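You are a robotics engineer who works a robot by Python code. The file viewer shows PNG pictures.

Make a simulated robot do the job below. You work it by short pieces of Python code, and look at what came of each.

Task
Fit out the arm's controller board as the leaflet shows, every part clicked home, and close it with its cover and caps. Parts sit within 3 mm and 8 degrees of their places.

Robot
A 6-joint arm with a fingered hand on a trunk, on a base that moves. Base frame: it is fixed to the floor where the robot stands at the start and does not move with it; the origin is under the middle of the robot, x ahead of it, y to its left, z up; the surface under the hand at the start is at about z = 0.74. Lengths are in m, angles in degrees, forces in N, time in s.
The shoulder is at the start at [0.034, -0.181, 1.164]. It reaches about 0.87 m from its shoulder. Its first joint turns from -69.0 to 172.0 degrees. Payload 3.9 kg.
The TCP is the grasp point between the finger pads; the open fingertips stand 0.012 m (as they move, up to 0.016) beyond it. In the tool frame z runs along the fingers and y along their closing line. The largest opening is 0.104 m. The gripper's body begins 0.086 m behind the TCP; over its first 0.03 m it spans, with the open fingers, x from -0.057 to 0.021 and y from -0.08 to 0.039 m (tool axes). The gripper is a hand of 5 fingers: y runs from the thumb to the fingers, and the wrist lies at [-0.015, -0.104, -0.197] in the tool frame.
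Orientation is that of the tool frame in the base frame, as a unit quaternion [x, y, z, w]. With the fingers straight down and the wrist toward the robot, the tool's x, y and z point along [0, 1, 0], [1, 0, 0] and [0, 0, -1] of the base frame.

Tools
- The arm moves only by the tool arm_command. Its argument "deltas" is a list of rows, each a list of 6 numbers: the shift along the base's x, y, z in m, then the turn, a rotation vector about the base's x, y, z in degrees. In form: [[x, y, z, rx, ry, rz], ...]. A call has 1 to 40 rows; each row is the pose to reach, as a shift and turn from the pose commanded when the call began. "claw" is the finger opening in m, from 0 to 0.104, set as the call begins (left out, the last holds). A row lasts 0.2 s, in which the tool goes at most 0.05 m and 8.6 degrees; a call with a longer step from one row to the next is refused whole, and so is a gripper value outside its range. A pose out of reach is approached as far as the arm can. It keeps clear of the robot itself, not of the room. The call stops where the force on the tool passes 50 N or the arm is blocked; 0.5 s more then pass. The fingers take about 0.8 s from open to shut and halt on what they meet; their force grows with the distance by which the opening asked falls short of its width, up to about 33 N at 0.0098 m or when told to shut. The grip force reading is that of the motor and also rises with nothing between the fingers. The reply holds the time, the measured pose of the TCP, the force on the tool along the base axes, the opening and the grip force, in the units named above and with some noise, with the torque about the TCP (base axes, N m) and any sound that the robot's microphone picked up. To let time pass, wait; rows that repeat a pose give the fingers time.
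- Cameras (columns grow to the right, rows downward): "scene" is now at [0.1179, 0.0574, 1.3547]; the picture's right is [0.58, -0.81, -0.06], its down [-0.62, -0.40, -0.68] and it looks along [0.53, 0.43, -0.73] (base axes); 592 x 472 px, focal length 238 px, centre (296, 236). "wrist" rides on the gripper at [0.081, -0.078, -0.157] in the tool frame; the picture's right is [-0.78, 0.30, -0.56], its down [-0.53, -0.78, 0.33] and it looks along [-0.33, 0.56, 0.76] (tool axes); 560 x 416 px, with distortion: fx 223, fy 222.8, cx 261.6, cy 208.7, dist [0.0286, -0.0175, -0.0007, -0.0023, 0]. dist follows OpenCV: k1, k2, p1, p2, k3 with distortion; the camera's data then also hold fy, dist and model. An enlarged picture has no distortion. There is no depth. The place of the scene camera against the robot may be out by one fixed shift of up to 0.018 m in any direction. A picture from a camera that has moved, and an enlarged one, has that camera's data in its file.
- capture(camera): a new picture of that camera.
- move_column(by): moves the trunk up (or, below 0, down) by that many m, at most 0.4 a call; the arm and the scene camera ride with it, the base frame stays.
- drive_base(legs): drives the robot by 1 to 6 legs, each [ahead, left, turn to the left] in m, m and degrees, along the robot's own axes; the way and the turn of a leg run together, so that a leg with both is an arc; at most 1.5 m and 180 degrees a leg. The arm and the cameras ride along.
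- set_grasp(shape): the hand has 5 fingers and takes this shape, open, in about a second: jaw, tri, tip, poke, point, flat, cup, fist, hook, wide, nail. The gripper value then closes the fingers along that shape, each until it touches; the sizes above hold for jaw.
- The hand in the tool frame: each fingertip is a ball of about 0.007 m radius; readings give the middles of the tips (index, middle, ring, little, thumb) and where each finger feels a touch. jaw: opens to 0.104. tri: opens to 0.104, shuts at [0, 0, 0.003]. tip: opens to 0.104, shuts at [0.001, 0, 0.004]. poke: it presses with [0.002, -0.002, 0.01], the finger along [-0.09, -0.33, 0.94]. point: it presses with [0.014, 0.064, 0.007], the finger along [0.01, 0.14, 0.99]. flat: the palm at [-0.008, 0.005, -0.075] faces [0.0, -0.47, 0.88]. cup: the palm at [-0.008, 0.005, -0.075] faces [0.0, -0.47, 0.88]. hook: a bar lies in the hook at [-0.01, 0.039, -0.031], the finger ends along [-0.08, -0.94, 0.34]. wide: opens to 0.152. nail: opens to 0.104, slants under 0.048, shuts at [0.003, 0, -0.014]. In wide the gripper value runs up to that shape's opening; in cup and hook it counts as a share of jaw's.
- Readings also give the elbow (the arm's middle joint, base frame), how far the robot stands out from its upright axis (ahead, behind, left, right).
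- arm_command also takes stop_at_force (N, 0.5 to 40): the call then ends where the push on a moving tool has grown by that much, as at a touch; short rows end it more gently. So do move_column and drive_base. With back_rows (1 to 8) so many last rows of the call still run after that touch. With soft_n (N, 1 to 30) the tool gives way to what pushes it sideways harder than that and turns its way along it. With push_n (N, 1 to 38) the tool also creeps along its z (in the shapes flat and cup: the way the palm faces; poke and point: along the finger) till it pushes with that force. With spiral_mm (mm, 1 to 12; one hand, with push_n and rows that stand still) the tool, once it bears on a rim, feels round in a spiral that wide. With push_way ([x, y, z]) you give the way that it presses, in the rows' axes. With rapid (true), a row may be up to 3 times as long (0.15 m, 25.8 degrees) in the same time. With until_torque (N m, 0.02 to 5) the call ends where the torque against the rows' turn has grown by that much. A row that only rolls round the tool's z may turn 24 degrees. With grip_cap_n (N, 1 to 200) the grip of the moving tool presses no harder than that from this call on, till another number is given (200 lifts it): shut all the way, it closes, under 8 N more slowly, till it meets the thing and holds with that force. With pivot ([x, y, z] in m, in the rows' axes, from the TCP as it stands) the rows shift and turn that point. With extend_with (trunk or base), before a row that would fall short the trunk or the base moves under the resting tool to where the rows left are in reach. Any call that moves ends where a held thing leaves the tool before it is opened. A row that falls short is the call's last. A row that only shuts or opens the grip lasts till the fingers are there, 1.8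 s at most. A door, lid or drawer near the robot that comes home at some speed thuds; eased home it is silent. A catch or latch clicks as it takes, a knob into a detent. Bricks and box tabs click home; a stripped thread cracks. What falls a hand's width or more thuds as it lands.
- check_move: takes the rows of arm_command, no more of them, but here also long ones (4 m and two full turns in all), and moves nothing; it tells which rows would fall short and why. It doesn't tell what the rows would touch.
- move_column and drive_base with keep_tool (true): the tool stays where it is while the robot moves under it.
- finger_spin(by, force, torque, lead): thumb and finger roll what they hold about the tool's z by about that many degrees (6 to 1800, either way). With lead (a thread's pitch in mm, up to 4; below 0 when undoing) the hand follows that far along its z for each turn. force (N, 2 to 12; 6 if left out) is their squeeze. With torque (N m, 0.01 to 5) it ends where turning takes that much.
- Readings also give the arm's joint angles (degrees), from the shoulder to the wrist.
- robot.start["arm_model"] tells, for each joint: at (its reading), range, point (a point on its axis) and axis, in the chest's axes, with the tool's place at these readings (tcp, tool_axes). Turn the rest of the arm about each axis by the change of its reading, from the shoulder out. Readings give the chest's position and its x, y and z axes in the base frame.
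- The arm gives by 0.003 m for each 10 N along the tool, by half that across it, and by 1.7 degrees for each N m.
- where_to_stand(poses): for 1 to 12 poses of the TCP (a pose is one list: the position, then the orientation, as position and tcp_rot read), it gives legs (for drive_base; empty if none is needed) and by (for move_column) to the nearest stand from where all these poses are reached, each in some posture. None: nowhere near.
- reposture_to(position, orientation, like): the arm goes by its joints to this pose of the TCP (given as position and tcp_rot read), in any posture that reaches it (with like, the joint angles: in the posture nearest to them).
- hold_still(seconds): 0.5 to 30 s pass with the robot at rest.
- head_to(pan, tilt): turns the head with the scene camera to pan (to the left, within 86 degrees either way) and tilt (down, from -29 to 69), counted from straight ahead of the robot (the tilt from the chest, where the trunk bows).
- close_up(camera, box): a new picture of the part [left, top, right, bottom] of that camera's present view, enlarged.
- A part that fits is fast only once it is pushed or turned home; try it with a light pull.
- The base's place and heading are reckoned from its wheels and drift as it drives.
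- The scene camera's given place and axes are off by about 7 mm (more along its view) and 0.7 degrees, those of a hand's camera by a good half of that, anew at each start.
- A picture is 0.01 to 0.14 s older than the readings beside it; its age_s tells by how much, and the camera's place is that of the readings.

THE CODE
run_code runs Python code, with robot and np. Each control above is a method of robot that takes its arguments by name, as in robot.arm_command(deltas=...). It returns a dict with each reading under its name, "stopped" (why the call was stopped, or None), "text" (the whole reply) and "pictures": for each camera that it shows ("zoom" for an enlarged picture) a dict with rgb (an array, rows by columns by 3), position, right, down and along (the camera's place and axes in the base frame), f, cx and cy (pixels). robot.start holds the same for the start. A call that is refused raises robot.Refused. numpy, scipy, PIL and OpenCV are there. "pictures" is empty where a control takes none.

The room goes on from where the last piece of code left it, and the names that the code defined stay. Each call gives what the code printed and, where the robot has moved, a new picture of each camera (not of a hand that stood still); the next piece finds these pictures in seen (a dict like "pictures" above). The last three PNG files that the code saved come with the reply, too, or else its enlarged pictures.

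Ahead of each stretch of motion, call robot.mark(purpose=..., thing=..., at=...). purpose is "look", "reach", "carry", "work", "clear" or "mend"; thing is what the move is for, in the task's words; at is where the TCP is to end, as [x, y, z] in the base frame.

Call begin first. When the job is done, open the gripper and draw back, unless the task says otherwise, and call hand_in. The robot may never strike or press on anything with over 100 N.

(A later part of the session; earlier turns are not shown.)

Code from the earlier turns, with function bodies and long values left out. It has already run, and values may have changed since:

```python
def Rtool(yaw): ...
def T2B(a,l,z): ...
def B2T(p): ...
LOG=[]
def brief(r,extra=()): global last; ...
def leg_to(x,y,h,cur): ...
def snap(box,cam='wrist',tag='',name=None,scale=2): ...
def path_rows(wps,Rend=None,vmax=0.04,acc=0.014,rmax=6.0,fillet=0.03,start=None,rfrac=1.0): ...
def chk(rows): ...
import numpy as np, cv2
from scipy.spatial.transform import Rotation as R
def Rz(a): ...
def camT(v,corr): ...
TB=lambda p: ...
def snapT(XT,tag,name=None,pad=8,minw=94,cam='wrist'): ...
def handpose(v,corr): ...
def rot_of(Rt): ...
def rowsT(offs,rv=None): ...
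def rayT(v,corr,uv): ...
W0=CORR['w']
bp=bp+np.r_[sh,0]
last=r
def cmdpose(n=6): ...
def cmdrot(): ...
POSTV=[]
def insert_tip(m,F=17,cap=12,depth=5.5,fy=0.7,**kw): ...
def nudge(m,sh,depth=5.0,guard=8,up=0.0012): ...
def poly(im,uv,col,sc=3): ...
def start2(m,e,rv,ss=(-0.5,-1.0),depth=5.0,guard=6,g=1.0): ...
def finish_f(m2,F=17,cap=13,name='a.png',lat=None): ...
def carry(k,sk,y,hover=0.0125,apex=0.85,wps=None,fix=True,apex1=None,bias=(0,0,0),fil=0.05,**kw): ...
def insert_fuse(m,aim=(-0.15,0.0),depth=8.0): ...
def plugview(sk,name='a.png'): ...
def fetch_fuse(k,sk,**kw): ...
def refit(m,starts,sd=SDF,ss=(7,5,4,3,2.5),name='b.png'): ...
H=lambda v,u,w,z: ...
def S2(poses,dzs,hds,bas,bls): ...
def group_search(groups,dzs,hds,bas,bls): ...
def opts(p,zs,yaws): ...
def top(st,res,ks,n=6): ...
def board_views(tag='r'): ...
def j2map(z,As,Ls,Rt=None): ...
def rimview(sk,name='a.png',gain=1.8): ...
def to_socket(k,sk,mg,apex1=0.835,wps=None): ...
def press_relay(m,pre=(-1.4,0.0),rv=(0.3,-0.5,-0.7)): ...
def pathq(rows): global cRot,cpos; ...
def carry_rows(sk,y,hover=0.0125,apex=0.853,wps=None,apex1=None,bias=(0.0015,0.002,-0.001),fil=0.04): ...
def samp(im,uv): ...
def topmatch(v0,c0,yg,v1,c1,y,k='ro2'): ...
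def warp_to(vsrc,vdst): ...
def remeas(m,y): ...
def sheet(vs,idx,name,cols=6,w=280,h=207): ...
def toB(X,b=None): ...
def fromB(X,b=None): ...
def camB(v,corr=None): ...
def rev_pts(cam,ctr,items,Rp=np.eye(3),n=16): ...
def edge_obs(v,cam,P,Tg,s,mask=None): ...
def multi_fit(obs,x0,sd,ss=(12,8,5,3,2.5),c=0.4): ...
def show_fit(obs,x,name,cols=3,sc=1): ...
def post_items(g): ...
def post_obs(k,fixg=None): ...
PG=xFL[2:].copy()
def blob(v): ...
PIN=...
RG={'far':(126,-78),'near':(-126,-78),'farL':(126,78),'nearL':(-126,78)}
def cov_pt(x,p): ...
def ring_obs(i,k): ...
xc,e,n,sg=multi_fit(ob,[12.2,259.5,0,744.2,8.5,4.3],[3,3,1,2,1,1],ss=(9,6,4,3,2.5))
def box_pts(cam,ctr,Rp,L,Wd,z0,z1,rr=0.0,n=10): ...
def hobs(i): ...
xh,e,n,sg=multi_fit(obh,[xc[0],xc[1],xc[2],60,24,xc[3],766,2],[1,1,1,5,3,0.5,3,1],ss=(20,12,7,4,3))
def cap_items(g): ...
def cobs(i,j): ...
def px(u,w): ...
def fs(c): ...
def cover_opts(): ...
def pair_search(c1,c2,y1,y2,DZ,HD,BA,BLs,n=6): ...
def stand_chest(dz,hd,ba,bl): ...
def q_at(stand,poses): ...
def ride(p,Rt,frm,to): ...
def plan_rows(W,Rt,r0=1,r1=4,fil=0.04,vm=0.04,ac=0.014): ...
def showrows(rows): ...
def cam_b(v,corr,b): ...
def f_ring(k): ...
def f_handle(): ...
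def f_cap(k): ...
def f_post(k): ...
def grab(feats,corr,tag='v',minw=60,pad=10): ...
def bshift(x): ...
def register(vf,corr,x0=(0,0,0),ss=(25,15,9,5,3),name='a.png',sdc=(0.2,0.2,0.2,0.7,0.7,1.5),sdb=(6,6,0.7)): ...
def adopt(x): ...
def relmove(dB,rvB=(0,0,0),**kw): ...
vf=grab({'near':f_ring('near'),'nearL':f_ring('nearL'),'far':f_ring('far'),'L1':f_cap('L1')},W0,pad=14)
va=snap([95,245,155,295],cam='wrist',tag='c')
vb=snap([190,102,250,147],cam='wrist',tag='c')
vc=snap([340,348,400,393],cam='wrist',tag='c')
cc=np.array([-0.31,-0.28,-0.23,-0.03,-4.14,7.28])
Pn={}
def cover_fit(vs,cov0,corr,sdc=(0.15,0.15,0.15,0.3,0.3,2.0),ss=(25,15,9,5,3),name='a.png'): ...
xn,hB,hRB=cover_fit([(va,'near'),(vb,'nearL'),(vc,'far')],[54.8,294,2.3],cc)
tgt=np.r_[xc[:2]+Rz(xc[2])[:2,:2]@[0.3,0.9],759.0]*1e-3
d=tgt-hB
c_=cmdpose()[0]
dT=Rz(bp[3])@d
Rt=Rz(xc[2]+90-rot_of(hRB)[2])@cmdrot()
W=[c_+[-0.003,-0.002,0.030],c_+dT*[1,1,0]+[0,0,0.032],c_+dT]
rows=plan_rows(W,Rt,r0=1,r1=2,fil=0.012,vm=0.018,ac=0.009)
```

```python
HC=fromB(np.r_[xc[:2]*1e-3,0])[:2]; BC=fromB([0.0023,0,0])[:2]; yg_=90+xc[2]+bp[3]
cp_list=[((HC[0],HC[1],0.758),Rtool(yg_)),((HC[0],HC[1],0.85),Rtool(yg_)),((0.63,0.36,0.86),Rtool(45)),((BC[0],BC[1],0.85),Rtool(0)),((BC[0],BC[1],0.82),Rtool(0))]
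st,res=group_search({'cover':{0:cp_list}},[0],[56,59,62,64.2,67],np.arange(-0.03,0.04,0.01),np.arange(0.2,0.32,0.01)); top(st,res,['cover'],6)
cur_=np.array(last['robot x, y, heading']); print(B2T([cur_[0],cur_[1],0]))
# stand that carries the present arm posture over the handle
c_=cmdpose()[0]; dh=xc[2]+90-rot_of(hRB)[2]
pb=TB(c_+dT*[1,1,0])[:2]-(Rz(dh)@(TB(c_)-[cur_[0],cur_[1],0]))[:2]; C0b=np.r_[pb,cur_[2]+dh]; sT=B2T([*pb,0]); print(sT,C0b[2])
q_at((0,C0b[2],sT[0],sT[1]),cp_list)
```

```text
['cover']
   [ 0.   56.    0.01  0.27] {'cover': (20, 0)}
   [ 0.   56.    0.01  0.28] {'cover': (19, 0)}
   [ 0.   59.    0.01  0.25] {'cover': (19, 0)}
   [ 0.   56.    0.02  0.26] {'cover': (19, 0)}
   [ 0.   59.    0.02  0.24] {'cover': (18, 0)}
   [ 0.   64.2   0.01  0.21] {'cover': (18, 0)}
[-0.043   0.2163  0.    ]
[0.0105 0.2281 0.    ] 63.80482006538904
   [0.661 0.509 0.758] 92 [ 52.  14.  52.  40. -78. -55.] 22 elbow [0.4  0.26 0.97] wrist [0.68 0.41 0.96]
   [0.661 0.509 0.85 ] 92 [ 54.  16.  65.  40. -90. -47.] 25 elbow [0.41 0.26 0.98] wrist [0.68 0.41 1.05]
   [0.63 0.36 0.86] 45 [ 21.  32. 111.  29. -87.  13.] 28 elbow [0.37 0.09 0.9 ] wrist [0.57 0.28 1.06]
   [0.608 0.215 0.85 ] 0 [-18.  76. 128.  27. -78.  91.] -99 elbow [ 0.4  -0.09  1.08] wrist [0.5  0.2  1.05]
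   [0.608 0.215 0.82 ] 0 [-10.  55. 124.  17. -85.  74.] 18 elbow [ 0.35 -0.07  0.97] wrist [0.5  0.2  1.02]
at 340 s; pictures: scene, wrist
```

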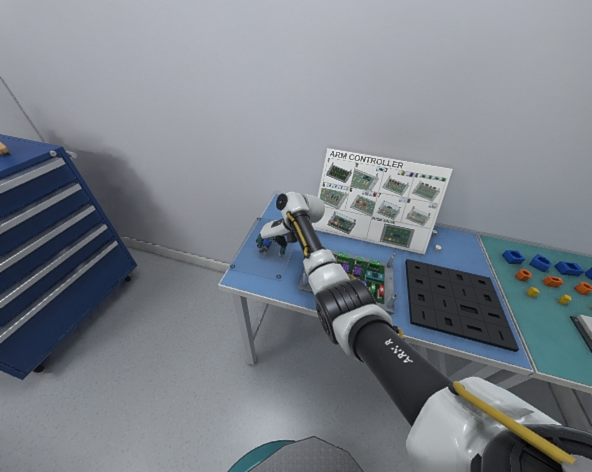

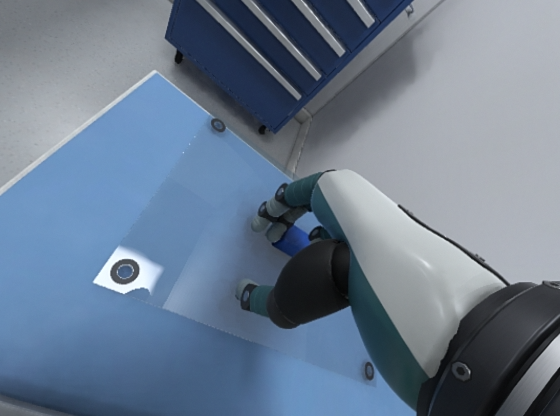

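```python
for s_ in ((0,56,0.01,0.27),(0,54,0.012,0.28),(0,52,0.015,0.295)):
    print(s_); q_at(s_,cp_list+[((BC[0],BC[1],0.865),Rtool(0))])
C0b=np.r_[T2B(0.008,0.268,0)[:2],56.0]
P0,R0_=ride([HC[0],HC[1],0.80],Rtool(yg_),C0b,cur_); print(P0,rot_of(R0_),leg_to(*C0b,cur_))
W=[c_+[-0.003,-0.002,0.032],P0]
rows=plan_rows(W,R0_,r0=1,r1=0,fil=0.015,vm=0.02,ac=0.009); showrows(rows)
```

```text
(0, 56, 0.01, 0.27)
   [0.661 0.509 0.758] 92 [ 54.   9.  49.  38. -79. -60.] 20 elbow [0.39 0.28 0.97] wrist [0.68 0.41 0.96]
   [0.661 0.509 0.85 ] 92 [ 56.  10.  62.  37. -92. -51.] 23 elbow [0.4  0.28 0.98] wrist [0.68 0.41 1.05]
   [0.63 0.36 0.86] 45 [ 26.  24. 109.  26. -91.   3.] 24 elbow [0.34 0.14 0.89] wrist [0.57 0.28 1.06]
   [0.608 0.215 0.85 ] 0 [  2.  45. 124.  16. -92.  57.] 20 elbow [ 0.31 -0.02  0.93] wrist [0.5  0.2  1.05]
   [0.608 0.215 0.82 ] 0 [  1.  41. 120.  12. -88.  55.] 24 elbow [ 0.3  -0.01  0.91] wrist [0.5  0.2  1.02]
   [0.608 0.215 0.865] 0 [  3.  48. 125.  19. -93.  59.] 19 elbow [ 0.32 -0.02  0.94] wrist [0.5  0.2  1.06]
(0, 54, 0.012, 0.28)
   [0.661 0.509 0.758] 92 [ 55.   7.  49.  37. -80. -61.] 20 elbow [0.39 0.29 0.97] wrist [0.68 0.41 0.96]
   [0.661 0.509 0.85 ] 92 [ 56.   8.  62.  37. -92. -52.] 23 elbow [0.4  0.29 0.98] wrist [0.68 0.41 1.05]
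   [0.63 0.36 0.86] 45 [ 27.  22. 108.  26. -92.   0.] 23 elbow [0.34 0.15 0.89] wrist [0.57 0.28 1.06]
   [0.608 0.215 0.85 ] 0 [  5.  42. 123.  15. -92.  53.] 21 elbow [ 0.3  -0.    0.92] wrist [0.5  0.2  1.05]
   [0.608 0.215 0.82 ] 0 [  3.  38. 120.  11. -88.  51.] 24 elbow [0.29 0.01 0.9 ] wrist [0.5  0.2  1.02]
   [0.608 0.215 0.865] 0 [  6.  44. 124.  17. -94.  54.] 20 elbow [ 0.31 -0.    0.92] wrist [0.5  0.2  1.06]
(0, 52, 0.015, 0.295)
   [0.661 0.509 0.758] 92 [ 54.   6.  51.  37. -81. -61.] 22 elbow [0.39 0.29 0.97] wrist [0.68 0.41 0.96]
   [0.661 0.509 0.85 ] 92 [ 56.   7.  64.  37. -94. -53.] 21 elbow [0.39 0.29 0.98] wrist [0.68 0.41 1.05]
   [0.63 0.36 0.86] 45 [ 27.  21. 109.  26. -92.  -1.] 23 elbow [0.33 0.16 0.89] wrist [0.57 0.28 1.06]
   [0.608 0.215 0.85 ] 0 [  5.  41. 123.  15. -92.  51.] 21 elbow [0.3  0.01 0.91] wrist [0.5  0.2  1.05]
   [0.608 0.215 0.82 ] 0 [  3.  37. 120.  11. -88.  49.] 24 elbow [0.28 0.02 0.9 ] wrist [0.5  0.2  1.02]
   [0.608 0.215 0.865] 0 [  6.  43. 124.  17. -94.  52.] 20 elbow [0.3  0.01 0.92] wrist [0.5  0.2  1.06]
[0.582  0.5219 0.8   ] [ 0.      0.     98.2326] [0.0725179614111134, 0.004377993556723539, -5.799999999999997]
[0.6181 0.4743 0.7647] [ 0.2 -0.1 90.4]
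[0.6169 0.4735 0.7773] [ 0.2 -0.1 90.4]
[0.6113 0.4791 0.7919] [ 0.1 -0.1 91.6]
[0.6015 0.4933 0.7953] [ 0.1 -0.1 93.4]
[0.5917 0.5077 0.7977] [ 0.1 -0.  95.3]
[0.5847 0.518  0.7994] [ 0. -0. 97.]
[0.582  0.5219 0.8   ] [-0.  -0.  98.2]
q min [ 51.   9.  53.  37. -85. -56.] max [ 55.  15.  59.  40. -78. -52.] step [1. 2. 3. 1. 3. 2.] margin [23. 25. 27. 27. 26. 25. 25.]
every row is in reach
at 340 s; pictures: scene, wrist
```

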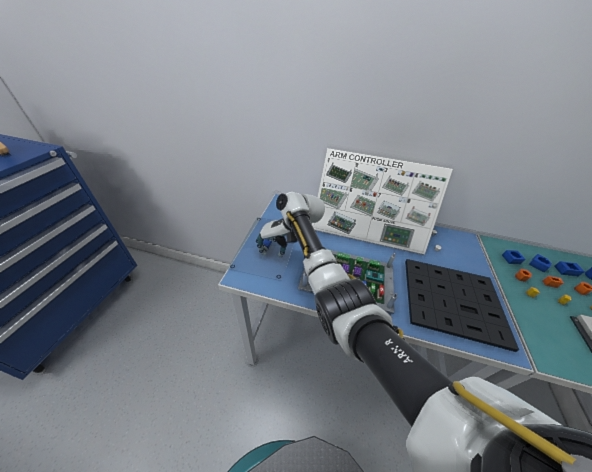

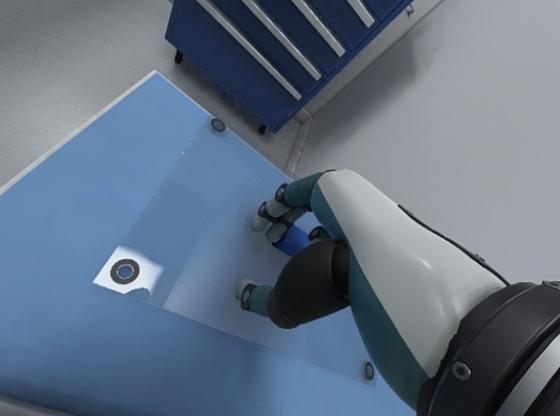

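```python
robot.mark(purpose='mend',thing='the cover, which has shifted: reach for its handle again',at=[float(x) for x in TB([HC[0],HC[1],0.7585])])
W=[c_+[-0.003,-0.002,0.036],np.array([0.637,0.492,0.80])]
rows=plan_rows(W,Rtool(yg_),r0=1,r1=0,fil=0.012,vm=0.02,ac=0.009); mn=pathq(np.array(rows)); ck=chk(rows); print(ck)
assert 'every row' in ck
r=robot.arm_command(deltas=rows); brief(r)
cur_=np.array(last['robot x, y, heading']); C0b=np.r_[T2B(0.012,0.275,0)[:2],55.0]
r=robot.drive_base(legs=[leg_to(*C0b,cur_)],keep_tool=True); brief(r); print(last['robot x, y, heading'],C0b)
vf=grab({'near':f_ring('near'),'nearL':f_ring('nearL'),'far':f_ring('far'),'handle':f_handle(),'L1':f_cap('L1')},W0,pad=16)
show_fit([(v,(lambda x,v=v:cam_b(v,W0,bp)),(lambda x,cam,f=f:f(cam))) for v,f in vf],None,'a.png')
```

```text
q min [ 52.  14.  41.  39. -82. -59.] max [ 62.  15.  58.  40. -78. -52.] step [4. 1. 8. 1. 2. 3.] margin [23. 25. 26. 22. 17. 14.]
every row is in reach
t 341.7 T [0.6368 0.4933 0.8012] rot [-0.3  0.2 92.1] F [-0.1, -0.5, 0.5] gap 0.0378 gf 0.1 q [61.2, 13.7, 0.0, 43.5, 38.2, -79.6, -57.3] stop None
    joints allow a turn about the tool's z of : [130.0, 0.0]
t 344.1 T [0.6363 0.4908 0.8012] rot [-0.3  0.2 92. ] F [0.0, -0.9, -0.6] gap 0.0378 gf 0.0 q [46.4, 9.1, 0.0, 71.8, 37.3, -90.7, -50.4] stop None
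[-0.0645, 0.2711, 55.2] [-0.0689  0.2665 55.    ]
at 344 s; pictures: scene, wrist, a.png
```

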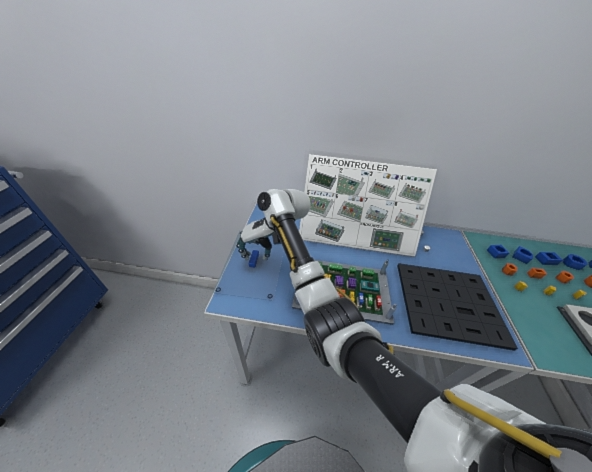

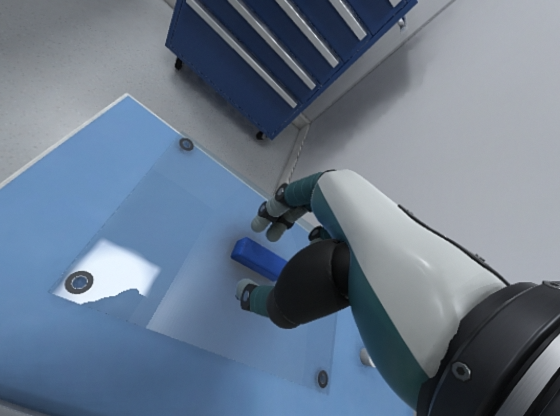

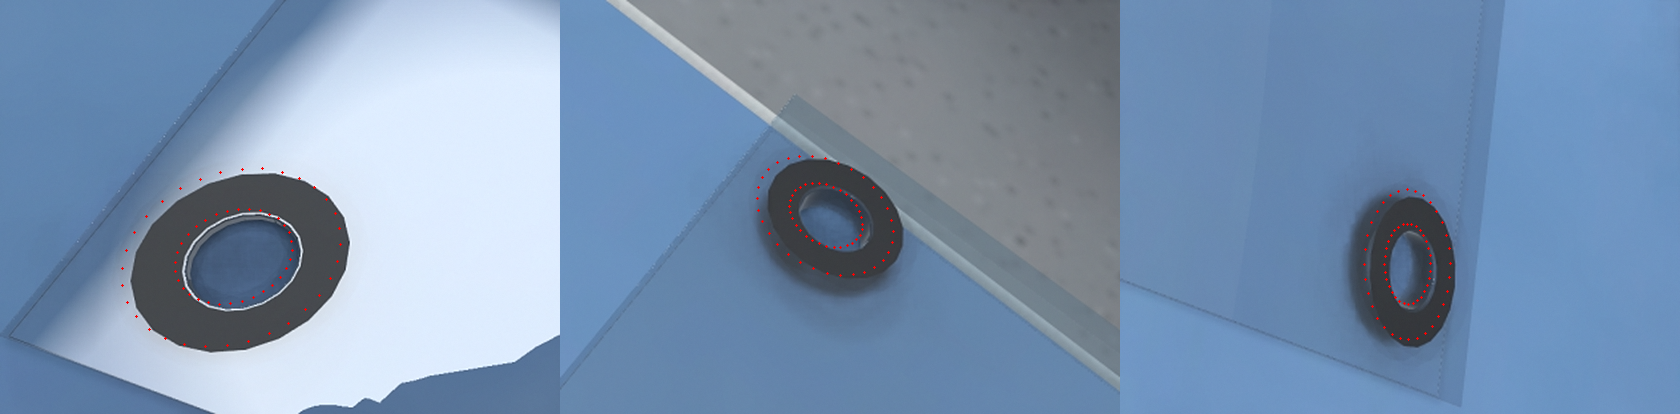

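```python
x,hB,hRB=register(vf,W0,x0=(0.8,0,0),ss=(14,9,6,4,3),name=None); adopt(x)
tgt=np.r_[xc[:2]+Rz(xc[2])[:2,:2]@[0.3,0.9],758.7]*1e-3; dT=Rz(bp[3])@(tgt-hB); c_=cmdpose()[0]; print(dT)
Rt=Rz(bp[3])@Rtool(90+xc[2])@hRB.T@Rz(-bp[3])@cmdrot()
rows=plan_rows([c_+dT*[1,1,0]+[0,0,-0.008],c_+dT],Rt,r0=0,r1=2,fil=0.012,vm=0.02,ac=0.009); showrows(rows)
r=robot.arm_command(deltas=rows); brief(r)
vf=grab({'near':f_ring('near'),'nearL':f_ring('nearL'),'far':f_ring('far')},W0,pad=14)
x,hB,hRB=register(vf,W0,ss=(25,15,9,6,4,3),sdb=(2,2,0.3)); print('want',tgt*1e3,90+xc[2])
z=snap([190,190,330,310],cam='wrist',name='b.png')
```

```text
shift [ 0.95 -0.43 -0.08] corr [-0.34 -0.11 -0.32  0.06 -4.21  6.68] 0.36 192 | hand in board frame [ 29.59 275.8  799.85] [-0.27  0.15 91.99]
[ 0.0258  0.0185 -0.0412]
[0.6399 0.4942 0.7993] [-0.1  0.1 92. ]
[0.6488 0.5006 0.7965] [-0.   0.1 92.1]
[0.6601 0.5086 0.7899] [ 0.1  0.  92.2]
[0.6623 0.5103 0.7748] [ 0.2 -0.  92.4]
[0.6623 0.5103 0.7634] [ 0.2 -0.  92.4]
[0.6623 0.5103 0.7592] [ 0.2 -0.  92.4]
q min [ 48.   8.  49.  37. -89. -60.] max [ 55.   9.  69.  37. -79. -52.] step [3. 0. 8. 0. 3. 3.] margin [26. 27. 25. 22. 21. 20.]
every row is in reach
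t 345.7 T [0.6629 0.5106 0.7592] rot [-0.   0.3 92.7] F [0.0, -0.1, 0.6] gap 0.0378 gf 0.1 q [54.3, 8.0, 0.0, 50.1, 36.8, -80.1, -59.6] stop None
    joints allow a turn about the tool's z of : [140.0, -10.0]
shift [-0.04  0.84  0.01] corr [-0.29 -0.09 -0.28  0.13 -4.18  5.76] 0.43 118 | hand in board frame [ 56.48 294.46 757.91] [-0.03  0.25 92.44]
want [ 55.4124 294.264  758.7   ] 92.32844738949242
at 346 s; pictures: scene, wrist, a.png, b.png
```

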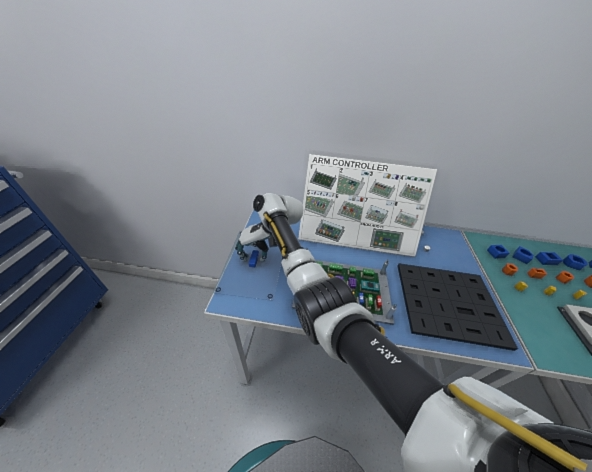

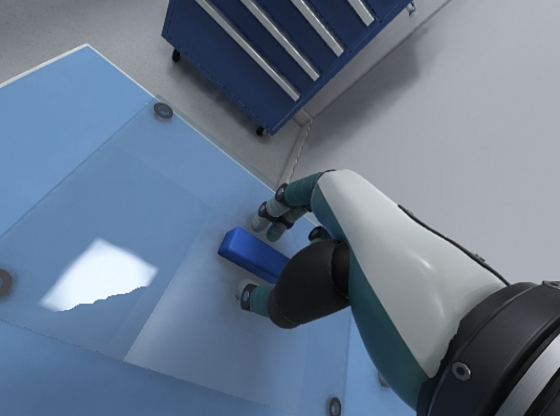

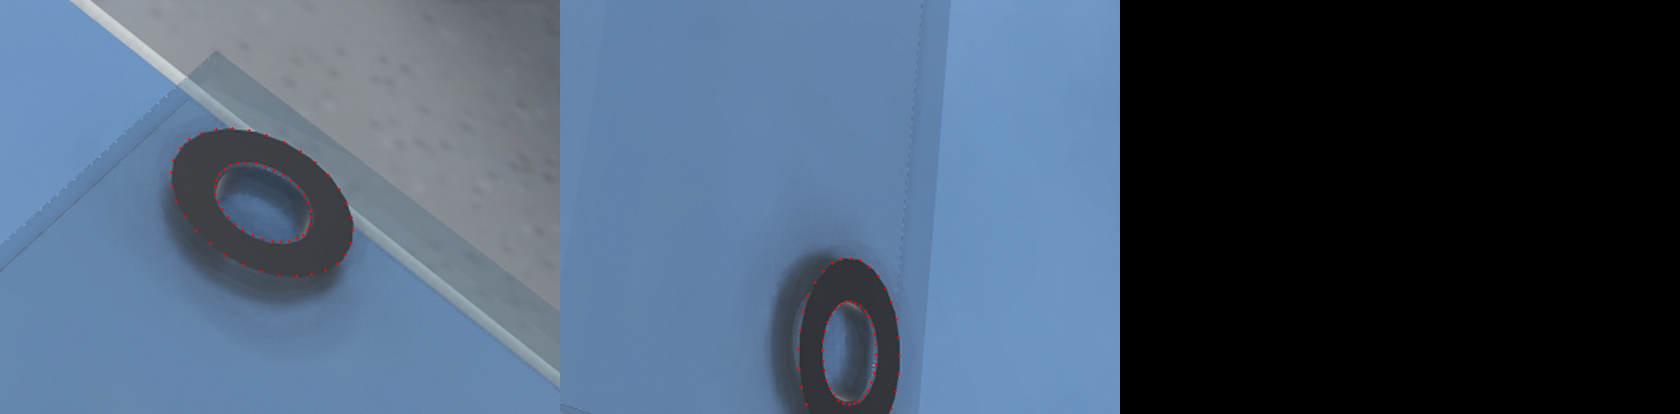

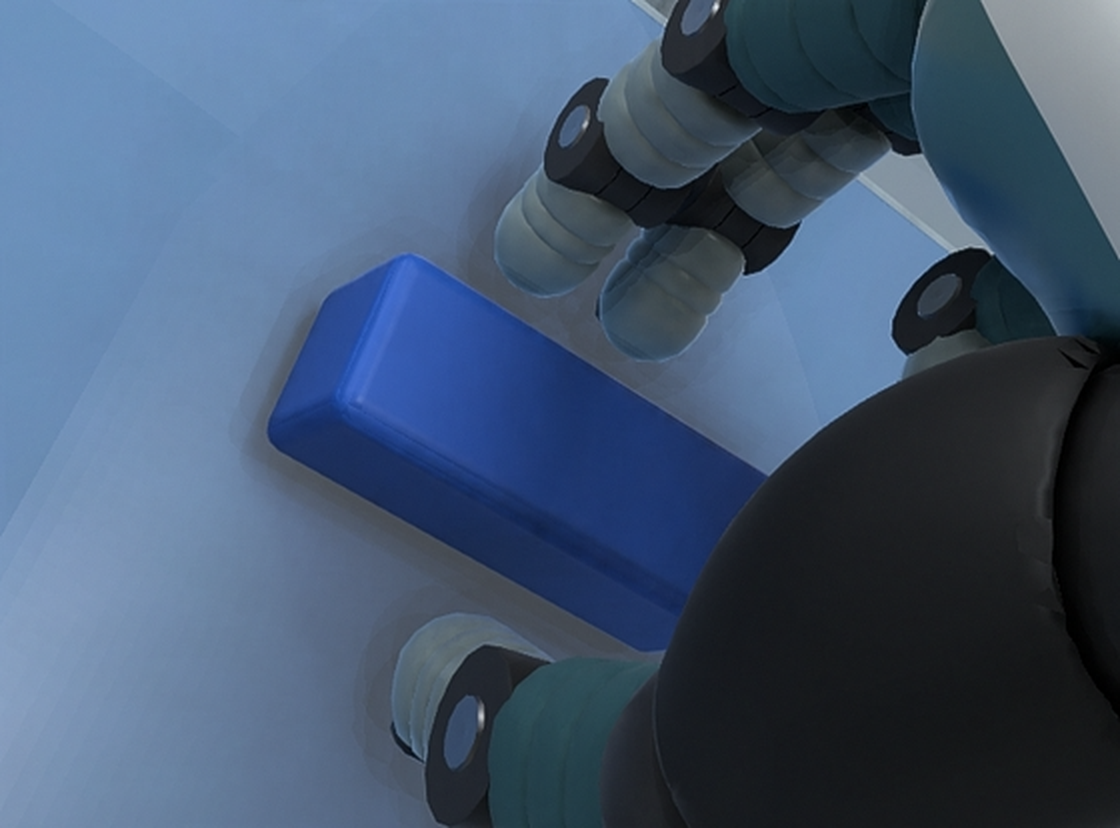

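```python
r=robot.arm_command(deltas=[[0.0]*6]*3,claw=0.0,grip_cap_n=20); brief(r); print(r['fingertips'])
t=last.get('touch'); assert t and t[0] and t[1] and t[4], t
def cam_h(v):
    """wrist camera in the hand's own frame"""
    c,Rc=camT(v,W0); hp,hR=handpose(v,W0); return hR.T@(c-hp),hR.T@Rc
RC0=Rtool(90).T   # cover axes in the tool frame, nominal
def cov_in_hand(y): return y[:3]*1e-3,R.from_rotvec(np.radians(y[3:])).as_matrix()@RC0
def cov_feats():
    f={k:(lambda cam,p,Rp,k=k:rev_pts(cam,p+Rp@np.r_[RG[k],0]*1e-3,[('circ',xc[4],0,'all'),('circ',xc[5],0,'all')],Rp)) for k in ('near','nearL','far')}
    def hd(cam,p,Rp):
        P,Tg=box_pts(cam,p,Rp,xh[3],xh[4],xh[5]-744.1,xh[6]-744.1,xh[7]); u=(P-p)@Rp[:,0]*1e3
        P0,_=box_pts(cam,np.array([0,0,0.0138]),RC0,xh[3],xh[4],xh[5]-744.1,xh[6]-744.1,xh[7]); ok=(P0@RC0[:,0]*1e3<-8)
        return P[ok],Tg[ok]
    f['handle']=hd; return f
def held_cover(y0,name='a.png',ss=(25,15,9,6,4,3),sd=(3,3,3,4,4,4)):
    p=robot.capture(camera='wrist')['pictures']['wrist']; v=dict(p); v['cam']='wrist'; ob=[]
    vw=snap([0,0,560,416],cam='wrist',tag='c'); hp,hR=handpose(vw,W0); ch=cam_h(vw)
    for k,f in cov_feats().items():
        X=f(ch,*cov_in_hand(y0))[0]@hR.T+hp
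        v=snapT(X,'hc',minw=70,pad=14); ob.append((v,(lambda x,c=cam_h(v):c),(lambda x,cam,f=f:f(cam,*cov_in_hand(x)))))
    y,e,n,sg=multi_fit(ob,y0,sd,ss=ss); show_fit(ob,y,name,cols=2); print('cover in hand',y.round(2),round(e,2),n,sg.round(2)); return y,ob
yc0=np.r_[hRB.T@(np.r_[xc[:2],744.1]-hB*1e3),0,0,0]; print(yc0)
yc1,ob=held_cover(yc0,name='b.png')
robot.mark(purpose='carry',thing='the cover onto the four pins',at=[float(x) for x in TB([BC[0],BC[1],0.820])])
c_=cmdpose()[0]; rows=rowsT([[0,0,z] for z in (0.003,0.010,0.024,0.045,0.066,0.080,0.086)]+[[0,0,0.086]]*0)
r=robot.arm_command(deltas=rows); brief(r,extra=('wrist_torque',)); print(r['fingertips'])
yc2,ob=held_cover(yc1)
```

```text
t 347.5 T [0.6632 0.5099 0.7583] rot [-0.2  0.2 92.3] F [0.2, -0.6, -0.2] gap 0.015 gf 20.4 q [54.4, 8.0, 0.0, 49.9, 36.7, -80.0, -59.6] stop None
    mean force : [0.0, -0.08, 0.21]
    touch : [[0.0097, 0.0111, 0.0042], [-0.0091, 0.011, 0.0033], None, None, [0.0002, -0.0111, 0.0036]]
    joints allow a turn about the tool's z of : [140.0, -10.0]
[[0.0097, 0.0144, 0.0041], [-0.009, 0.0148, 0.0051], [-0.0256, -0.0068, -0.0631], [-0.0355, -0.007, -0.0681], [-0.0007, -0.0164, 0.0031]]
[ 1.3477 -1.0124 13.8154  0.      0.      0.    ]
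cover in hand [ 1.71 -1.12 13.6  -0.2  -0.02  0.07] 0.43 154 [0.05 0.05 0.06 0.13 0.09 0.02]
t 349.2 T [0.6642 0.5118 0.8457] rot [-0.2  0.  92.5] F [0.1, 0.3, -2.8] gap 0.015 gf 20.4 q [56.2, 8.6, 0.0, 62.5, 36.6, -91.9, -51.6] stop None
    wrist_torque : [-0.01, 0.0, -0.02]
    touch : [[0.0099, 0.0104, 0.0043], [-0.0093, 0.0112, 0.0034], None, None, [-0.0003, -0.0113, 0.0027]]
    joints allow a turn about the tool's z of : [150.0, -20.0]
[[0.0097, 0.0144, 0.0041], [-0.009, 0.0148, 0.0051], [-0.0248, -0.0041, -0.0659], [-0.0366, -0.0063, -0.0716], [-0.0007, -0.0164, 0.0031]]
cover in hand [ 1.7  -1.09 13.67 -0.03  0.09 -1.34] 0.4 158 [0.05 0.05 0.06 0.14 0.09 0.02]
at 349 s; pictures: scene, wrist, b.png, a.png
```

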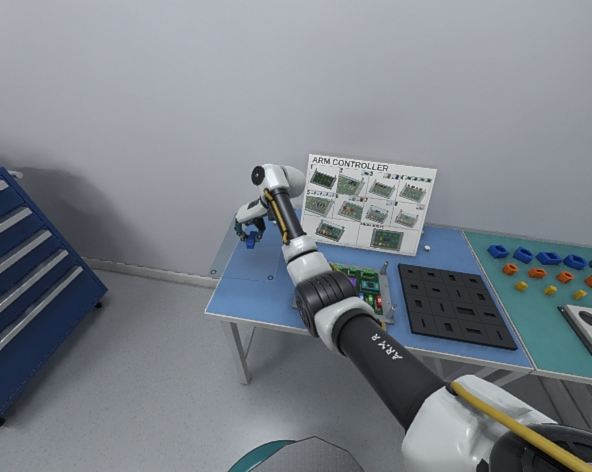

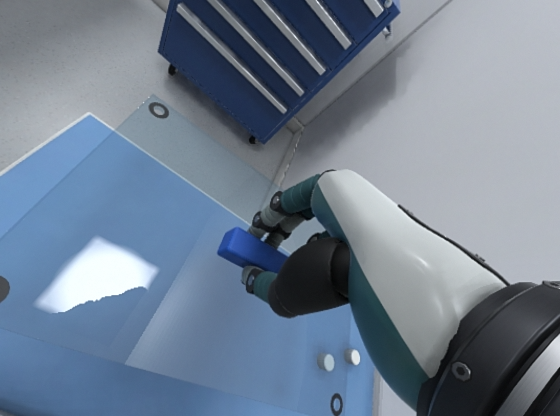

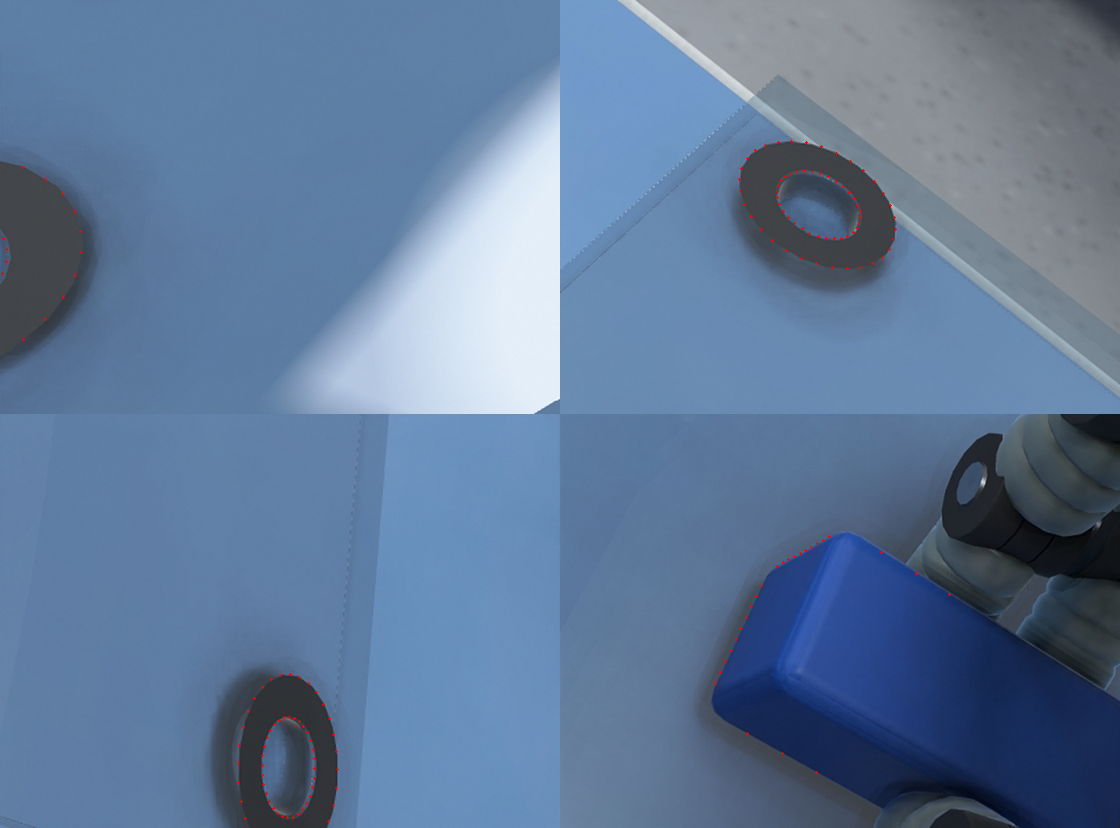

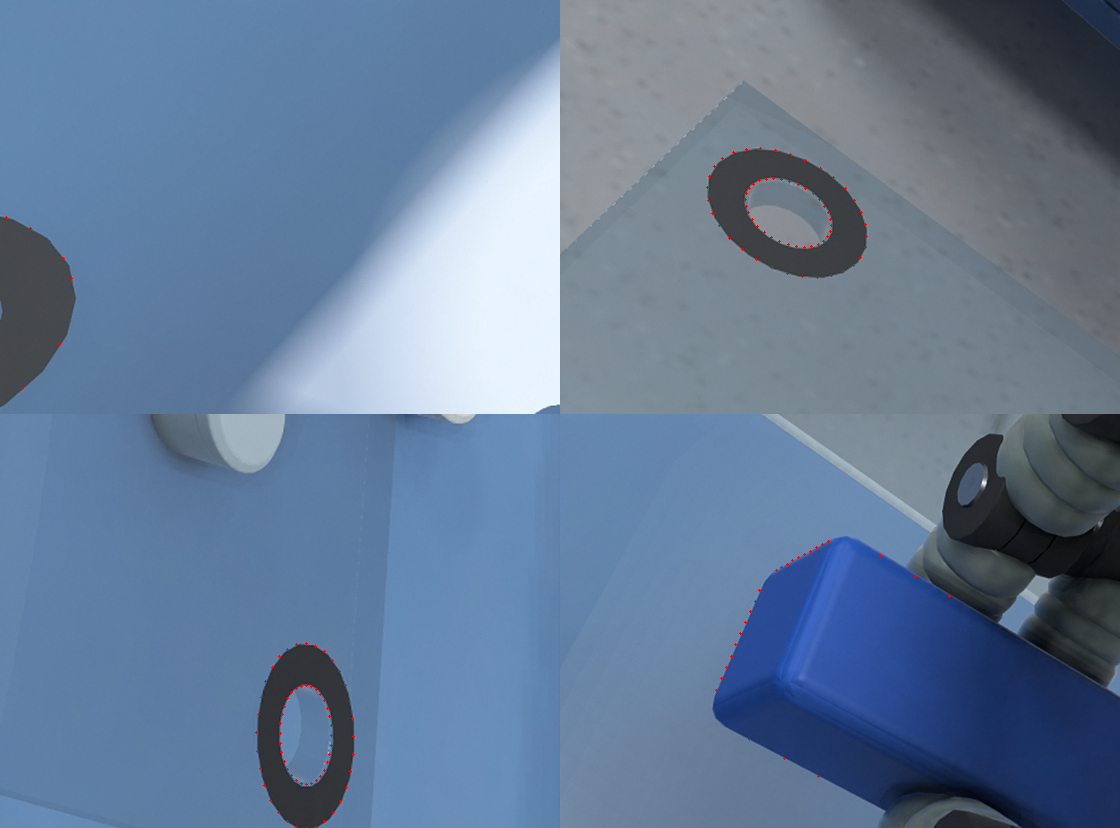

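```python
vL=snap([305,335,375,385],cam='wrist',tag='k'); vL['corr']=W0.copy(); vL['bp']=bp.copy(); POSTV.append(vL)
show_fit([(vL,lambda x:camB(vL),lambda x,cam:tuple(np.concatenate([f_cap(k)(cam)[j] for k in('L1','L2')]) for j in(0,1)))],None,'b.png',cols=1,sc=2)
def hand_for_cover(y,ztop):
    p,Rp=cov_in_hand(y); Rh=Rz(-90)@Rp.T; return np.array([2.28,-0.03,ztop])*1e-3-Rh@p,Rh
pB,RhB=hand_for_cover(yc2,827.0); pT=fromB(pB); RT=Rz(bp[3])@RhB; print(pT,rot_of(RT))
c_=cmdpose()[0]
W=[np.array([0.645,0.44,0.862]),np.r_[pT[0]+0.003,pT[1]+0.04,0.860],pT+[0,0,0]]
rows=plan_rows(W,RT,r0=0,r1=2,fil=0.04,vm=0.028,ac=0.009); showrows(rows)
```

```text
[0.6104 0.2132 0.8407] [-0.0918  0.0284 -1.3105]
[0.6608 0.5072 0.8462] [-0.2  0.2 92.6]
[0.6584 0.4973 0.8486] [-0.2  0.2 88.9]
[0.6546 0.4811 0.8524] [-0.2  0.2 84.1]
[0.6502 0.4617 0.8565] [-0.2  0.2 78.4]
[0.646  0.442  0.8594] [-0.2  0.2 71.9]
[0.6422 0.4221 0.8611] [-0.1  0.2 64.8]
[0.6386 0.4021 0.8616] [-0.1  0.2 57.3]
[0.6352 0.382  0.8614] [-0.1  0.1 49.6]
[0.6318 0.362  0.8612] [-0.1  0.1 41.8]
[0.6284 0.3419 0.8609] [-0.1  0.1 34. ]
[0.625  0.3219 0.8607] [-0.1  0.1 26.5]
[0.6216 0.3018 0.8605] [-0.1  0.1 19.5]
[0.6183 0.2817 0.8599] [-0.1  0.1 13. ]
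[0.6154 0.2618 0.8574] [-0.1  0.   7.2]
[0.613  0.2422 0.8525] [-0.1  0.   2.4]
[0.6115 0.2263 0.8467] [-0.1  0.  -1.3]
[0.6107 0.2168 0.8424] [-0.1  0.  -1.3]
[0.6104 0.2132 0.8407] [-0.1  0.  -1.3]
q min [  3.   9.  63.  10. -96. -52.] max [ 56.  42. 122.  37. -92.  56.] step [4. 4. 7. 4. 2. 8.] margin [23. 22. 22. 21. 22. 22. 23. 23. 23. 23. 22. 21. 20. 19. 19. 20. 22. 22.]
every row is in reach
at 349 s; pictures: scene, wrist, b.png
```

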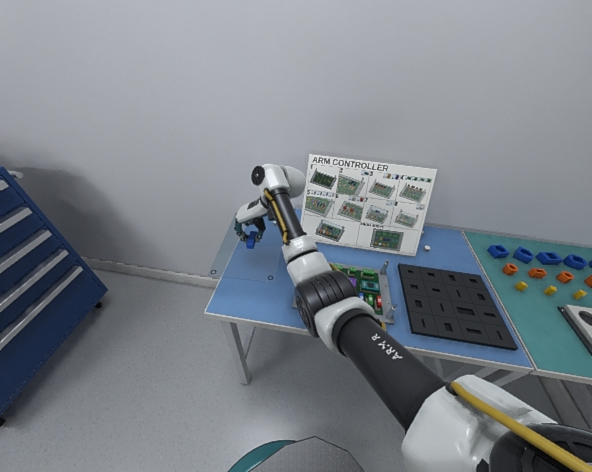

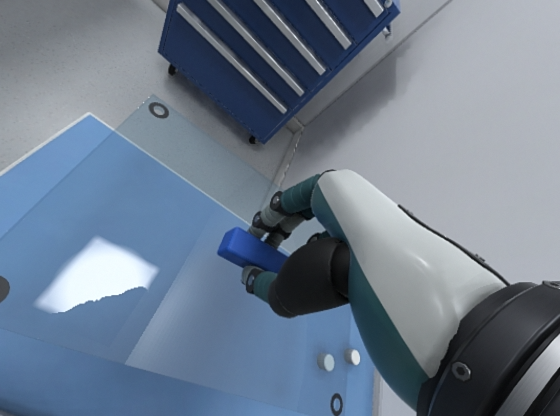

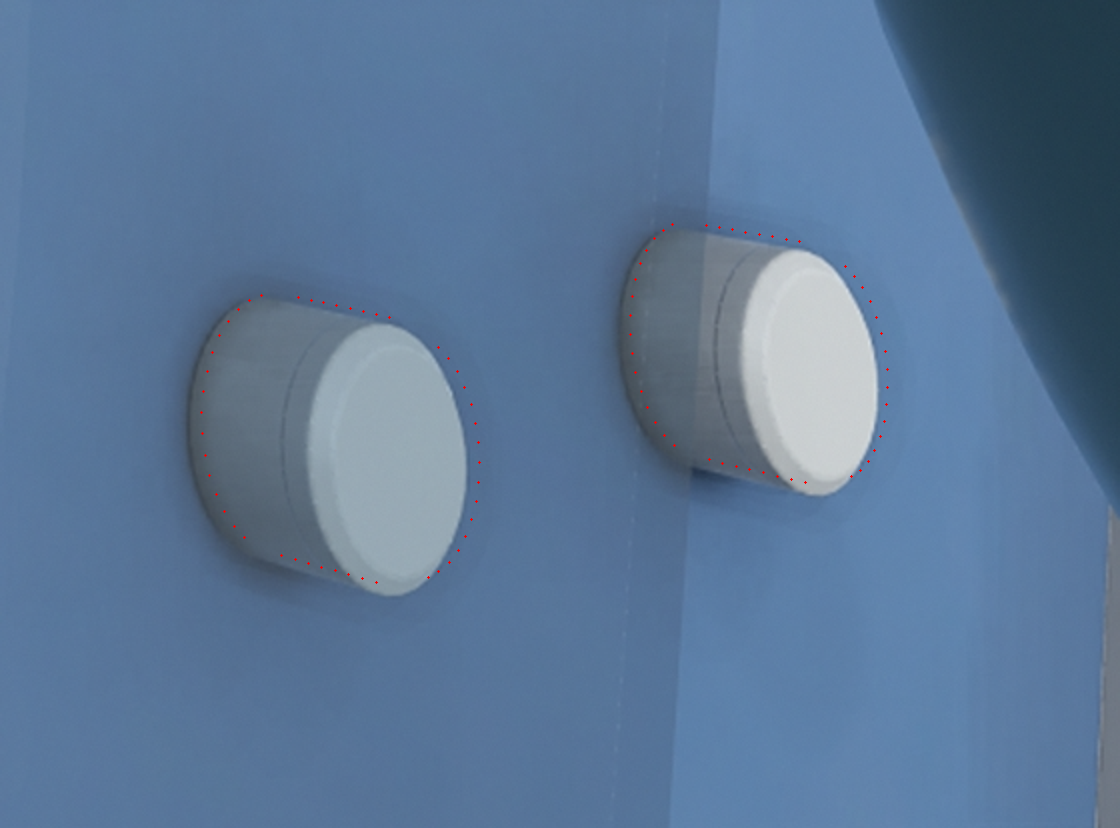

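```python
r=robot.arm_command(deltas=rows); brief(r,extra=('wrist_torque',)); print(r['fingertips'])
yc3,ob=held_cover(yc2,name='b.png')
def f_post2(k):
    rp,rn,zs,zt,rf=PG
    return lambda cam:rev_pts(cam,np.r_[PIN[k]*1e-3,0],[('sil',rp,758,zs-3),('circ',rp,751.5,'near'),('sil',rn,zs+5,zt-3),('circ',rn,zs,'near')])
vf=grab({k:f_post2(k) for k in PIN},W0,pad=14); print([v['nm'] for v,f in vf])
show_fit([(v,(lambda x,v=v:cam_b(v,W0,bp)),(lambda x,cam,f=f:f(cam))) for v,f in vf],None,'a.png')
```

```text
t 353.6 T [0.6095 0.2134 0.8403] rot [ 0.1 -0.1 -1.7] F [-0.4, 0.3, -3.0] gap 0.0155 gf 20.1 q [3.3, 41.1, 0.0, 122.8, 12.5, -92.6, 55.2] stop None
    wrist_torque : [0.0, 0.02, 0.01]
    touch : [[0.0088, 0.011, 0.0043], [-0.0074, 0.0109, 0.0031], None, None, [-0.0001, -0.0109, 0.0033]]
    joints allow a turn about the tool's z of : [40.0, -20.0]
[[0.0084, 0.0152, 0.0048], [-0.0074, 0.0149, 0.0024], [-0.0248, -0.0041, -0.0659], [-0.0366, -0.0063, -0.0716], [-0.0007, -0.0164, 0.0031]]
cover in hand [ 2.21 -1.28 12.5   1.43  0.86 -0.78] 0.81 72 [0.06 0.07 0.12 0.22 0.14 0.03]
['FL', 'BL', 'FR']
at 354 s; pictures: scene, wrist, b.png, a.png
```

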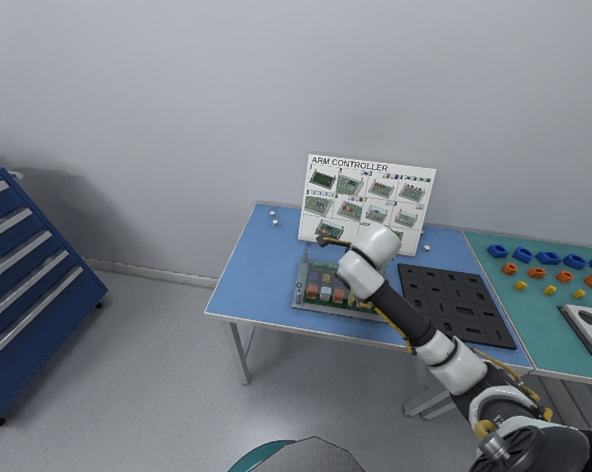

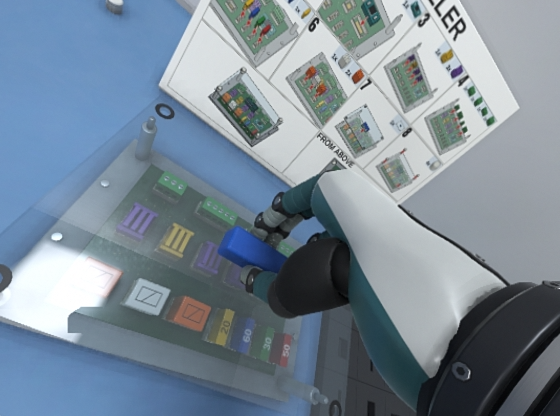

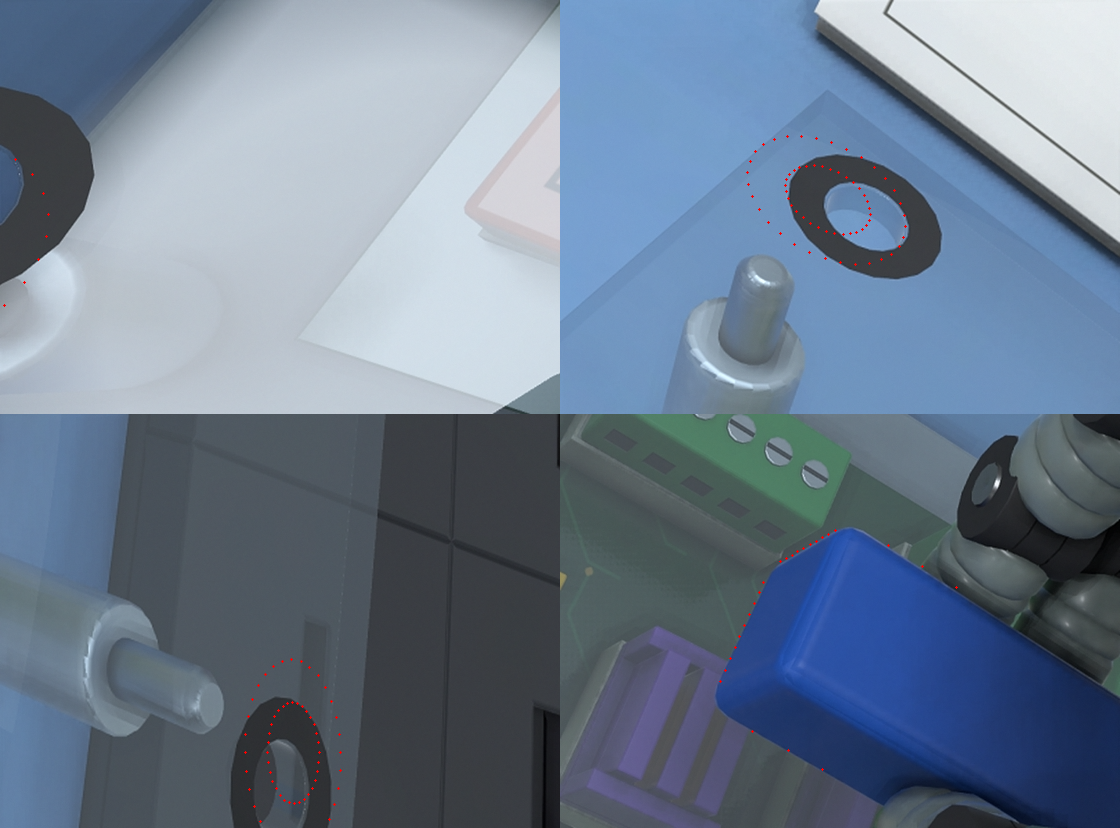

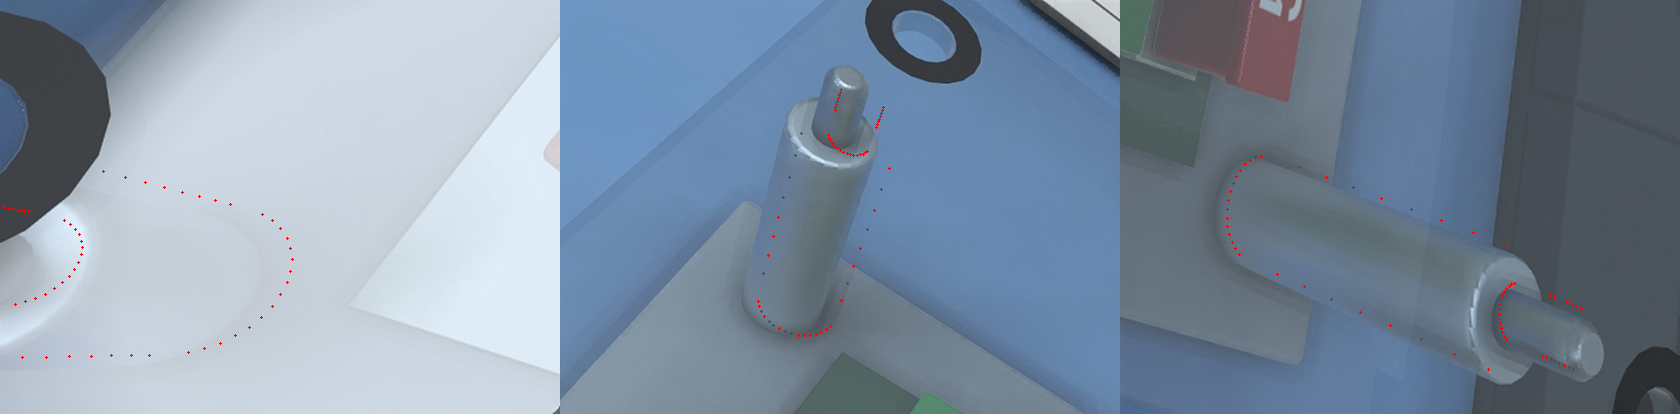

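```python
yc3,ob=held_cover(np.array([1.7,-1.1,13.67,0,0.1,1.0]),name='b.png',ss=(14,9,6,4,3))
def f_post3(k):
    rp,rn,zs,zt,rf=PG
    return lambda cam:rev_pts(cam,np.r_[PIN[k]*1e-3,0],[('sil',rp,758,zs-3),('circ',rp,751.5,'near'),('sil',rn,zs+5,zt-3),('circ',rn,zs,'near'),('circ',rf,zt,'all')])
vfp=[(v,f_post3(v['nm'])) for v,f in vf if v['nm']!='FL']
x,hB,hRB=register(vfp,W0,x0=(-0.8,2.5,0.4),ss=(12,9,6,4,3),name=None)
show_fit([(v,(lambda x,v=v:cam_b(v,x[3:],bshift(x))),(lambda x,cam,k=v['nm']:f_post3(k)(cam))) for v,f in vf],x,'a.png')
def cover_err(y,hB,hRB):
    p,Rp=cov_in_hand(y); c=hB+hRB@p; Rc=hRB@Rp; tl=np.degrees(R.from_matrix(Rc@Rz(90)).as_rotvec())
    print('cover centre err',(c*1e3-[2.28,-0.03,806.2]).round(2),'tilt',tl.round(2))
    for k,pk in (('near','FL'),('nearL','BL'),('far','FR'),('farL','BR')): print('  ',pk,((c+Rc@np.r_[RG[k],0]*1e-3)*1e3-np.r_[PIN[pk],806.2]).round(2))
    return c*1e3-[2.28,-0.03,806.2],tl
e_,tl=cover_err(yc3,hB,hRB)
```

```text
cover in hand [ 1.6  -1.07 13.82  0.2  -0.57  0.88] 0.51 147 [0.05 0.05 0.06 0.13 0.09 0.02]
shift [-1.    1.72  0.16] corr [-0.28 -0.12 -0.29  0.01 -4.18  6.9 ] 0.32 169 | hand in board frame [  4.39  -3.81 839.89] [ 0.   -0.14 -1.72]
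cover centre err [ 1.12 -2.15 19.87] tilt [-0.56  0.07 -2.6 ]
   FL [ 6.95  1.22 18.72]
   BL [ 6.74 -5.85 18.55]
   FR [-4.49  1.6  21.19]
   BR [-4.7  -5.58 21.02]
at 354 s; pictures: b.png, a.png
```

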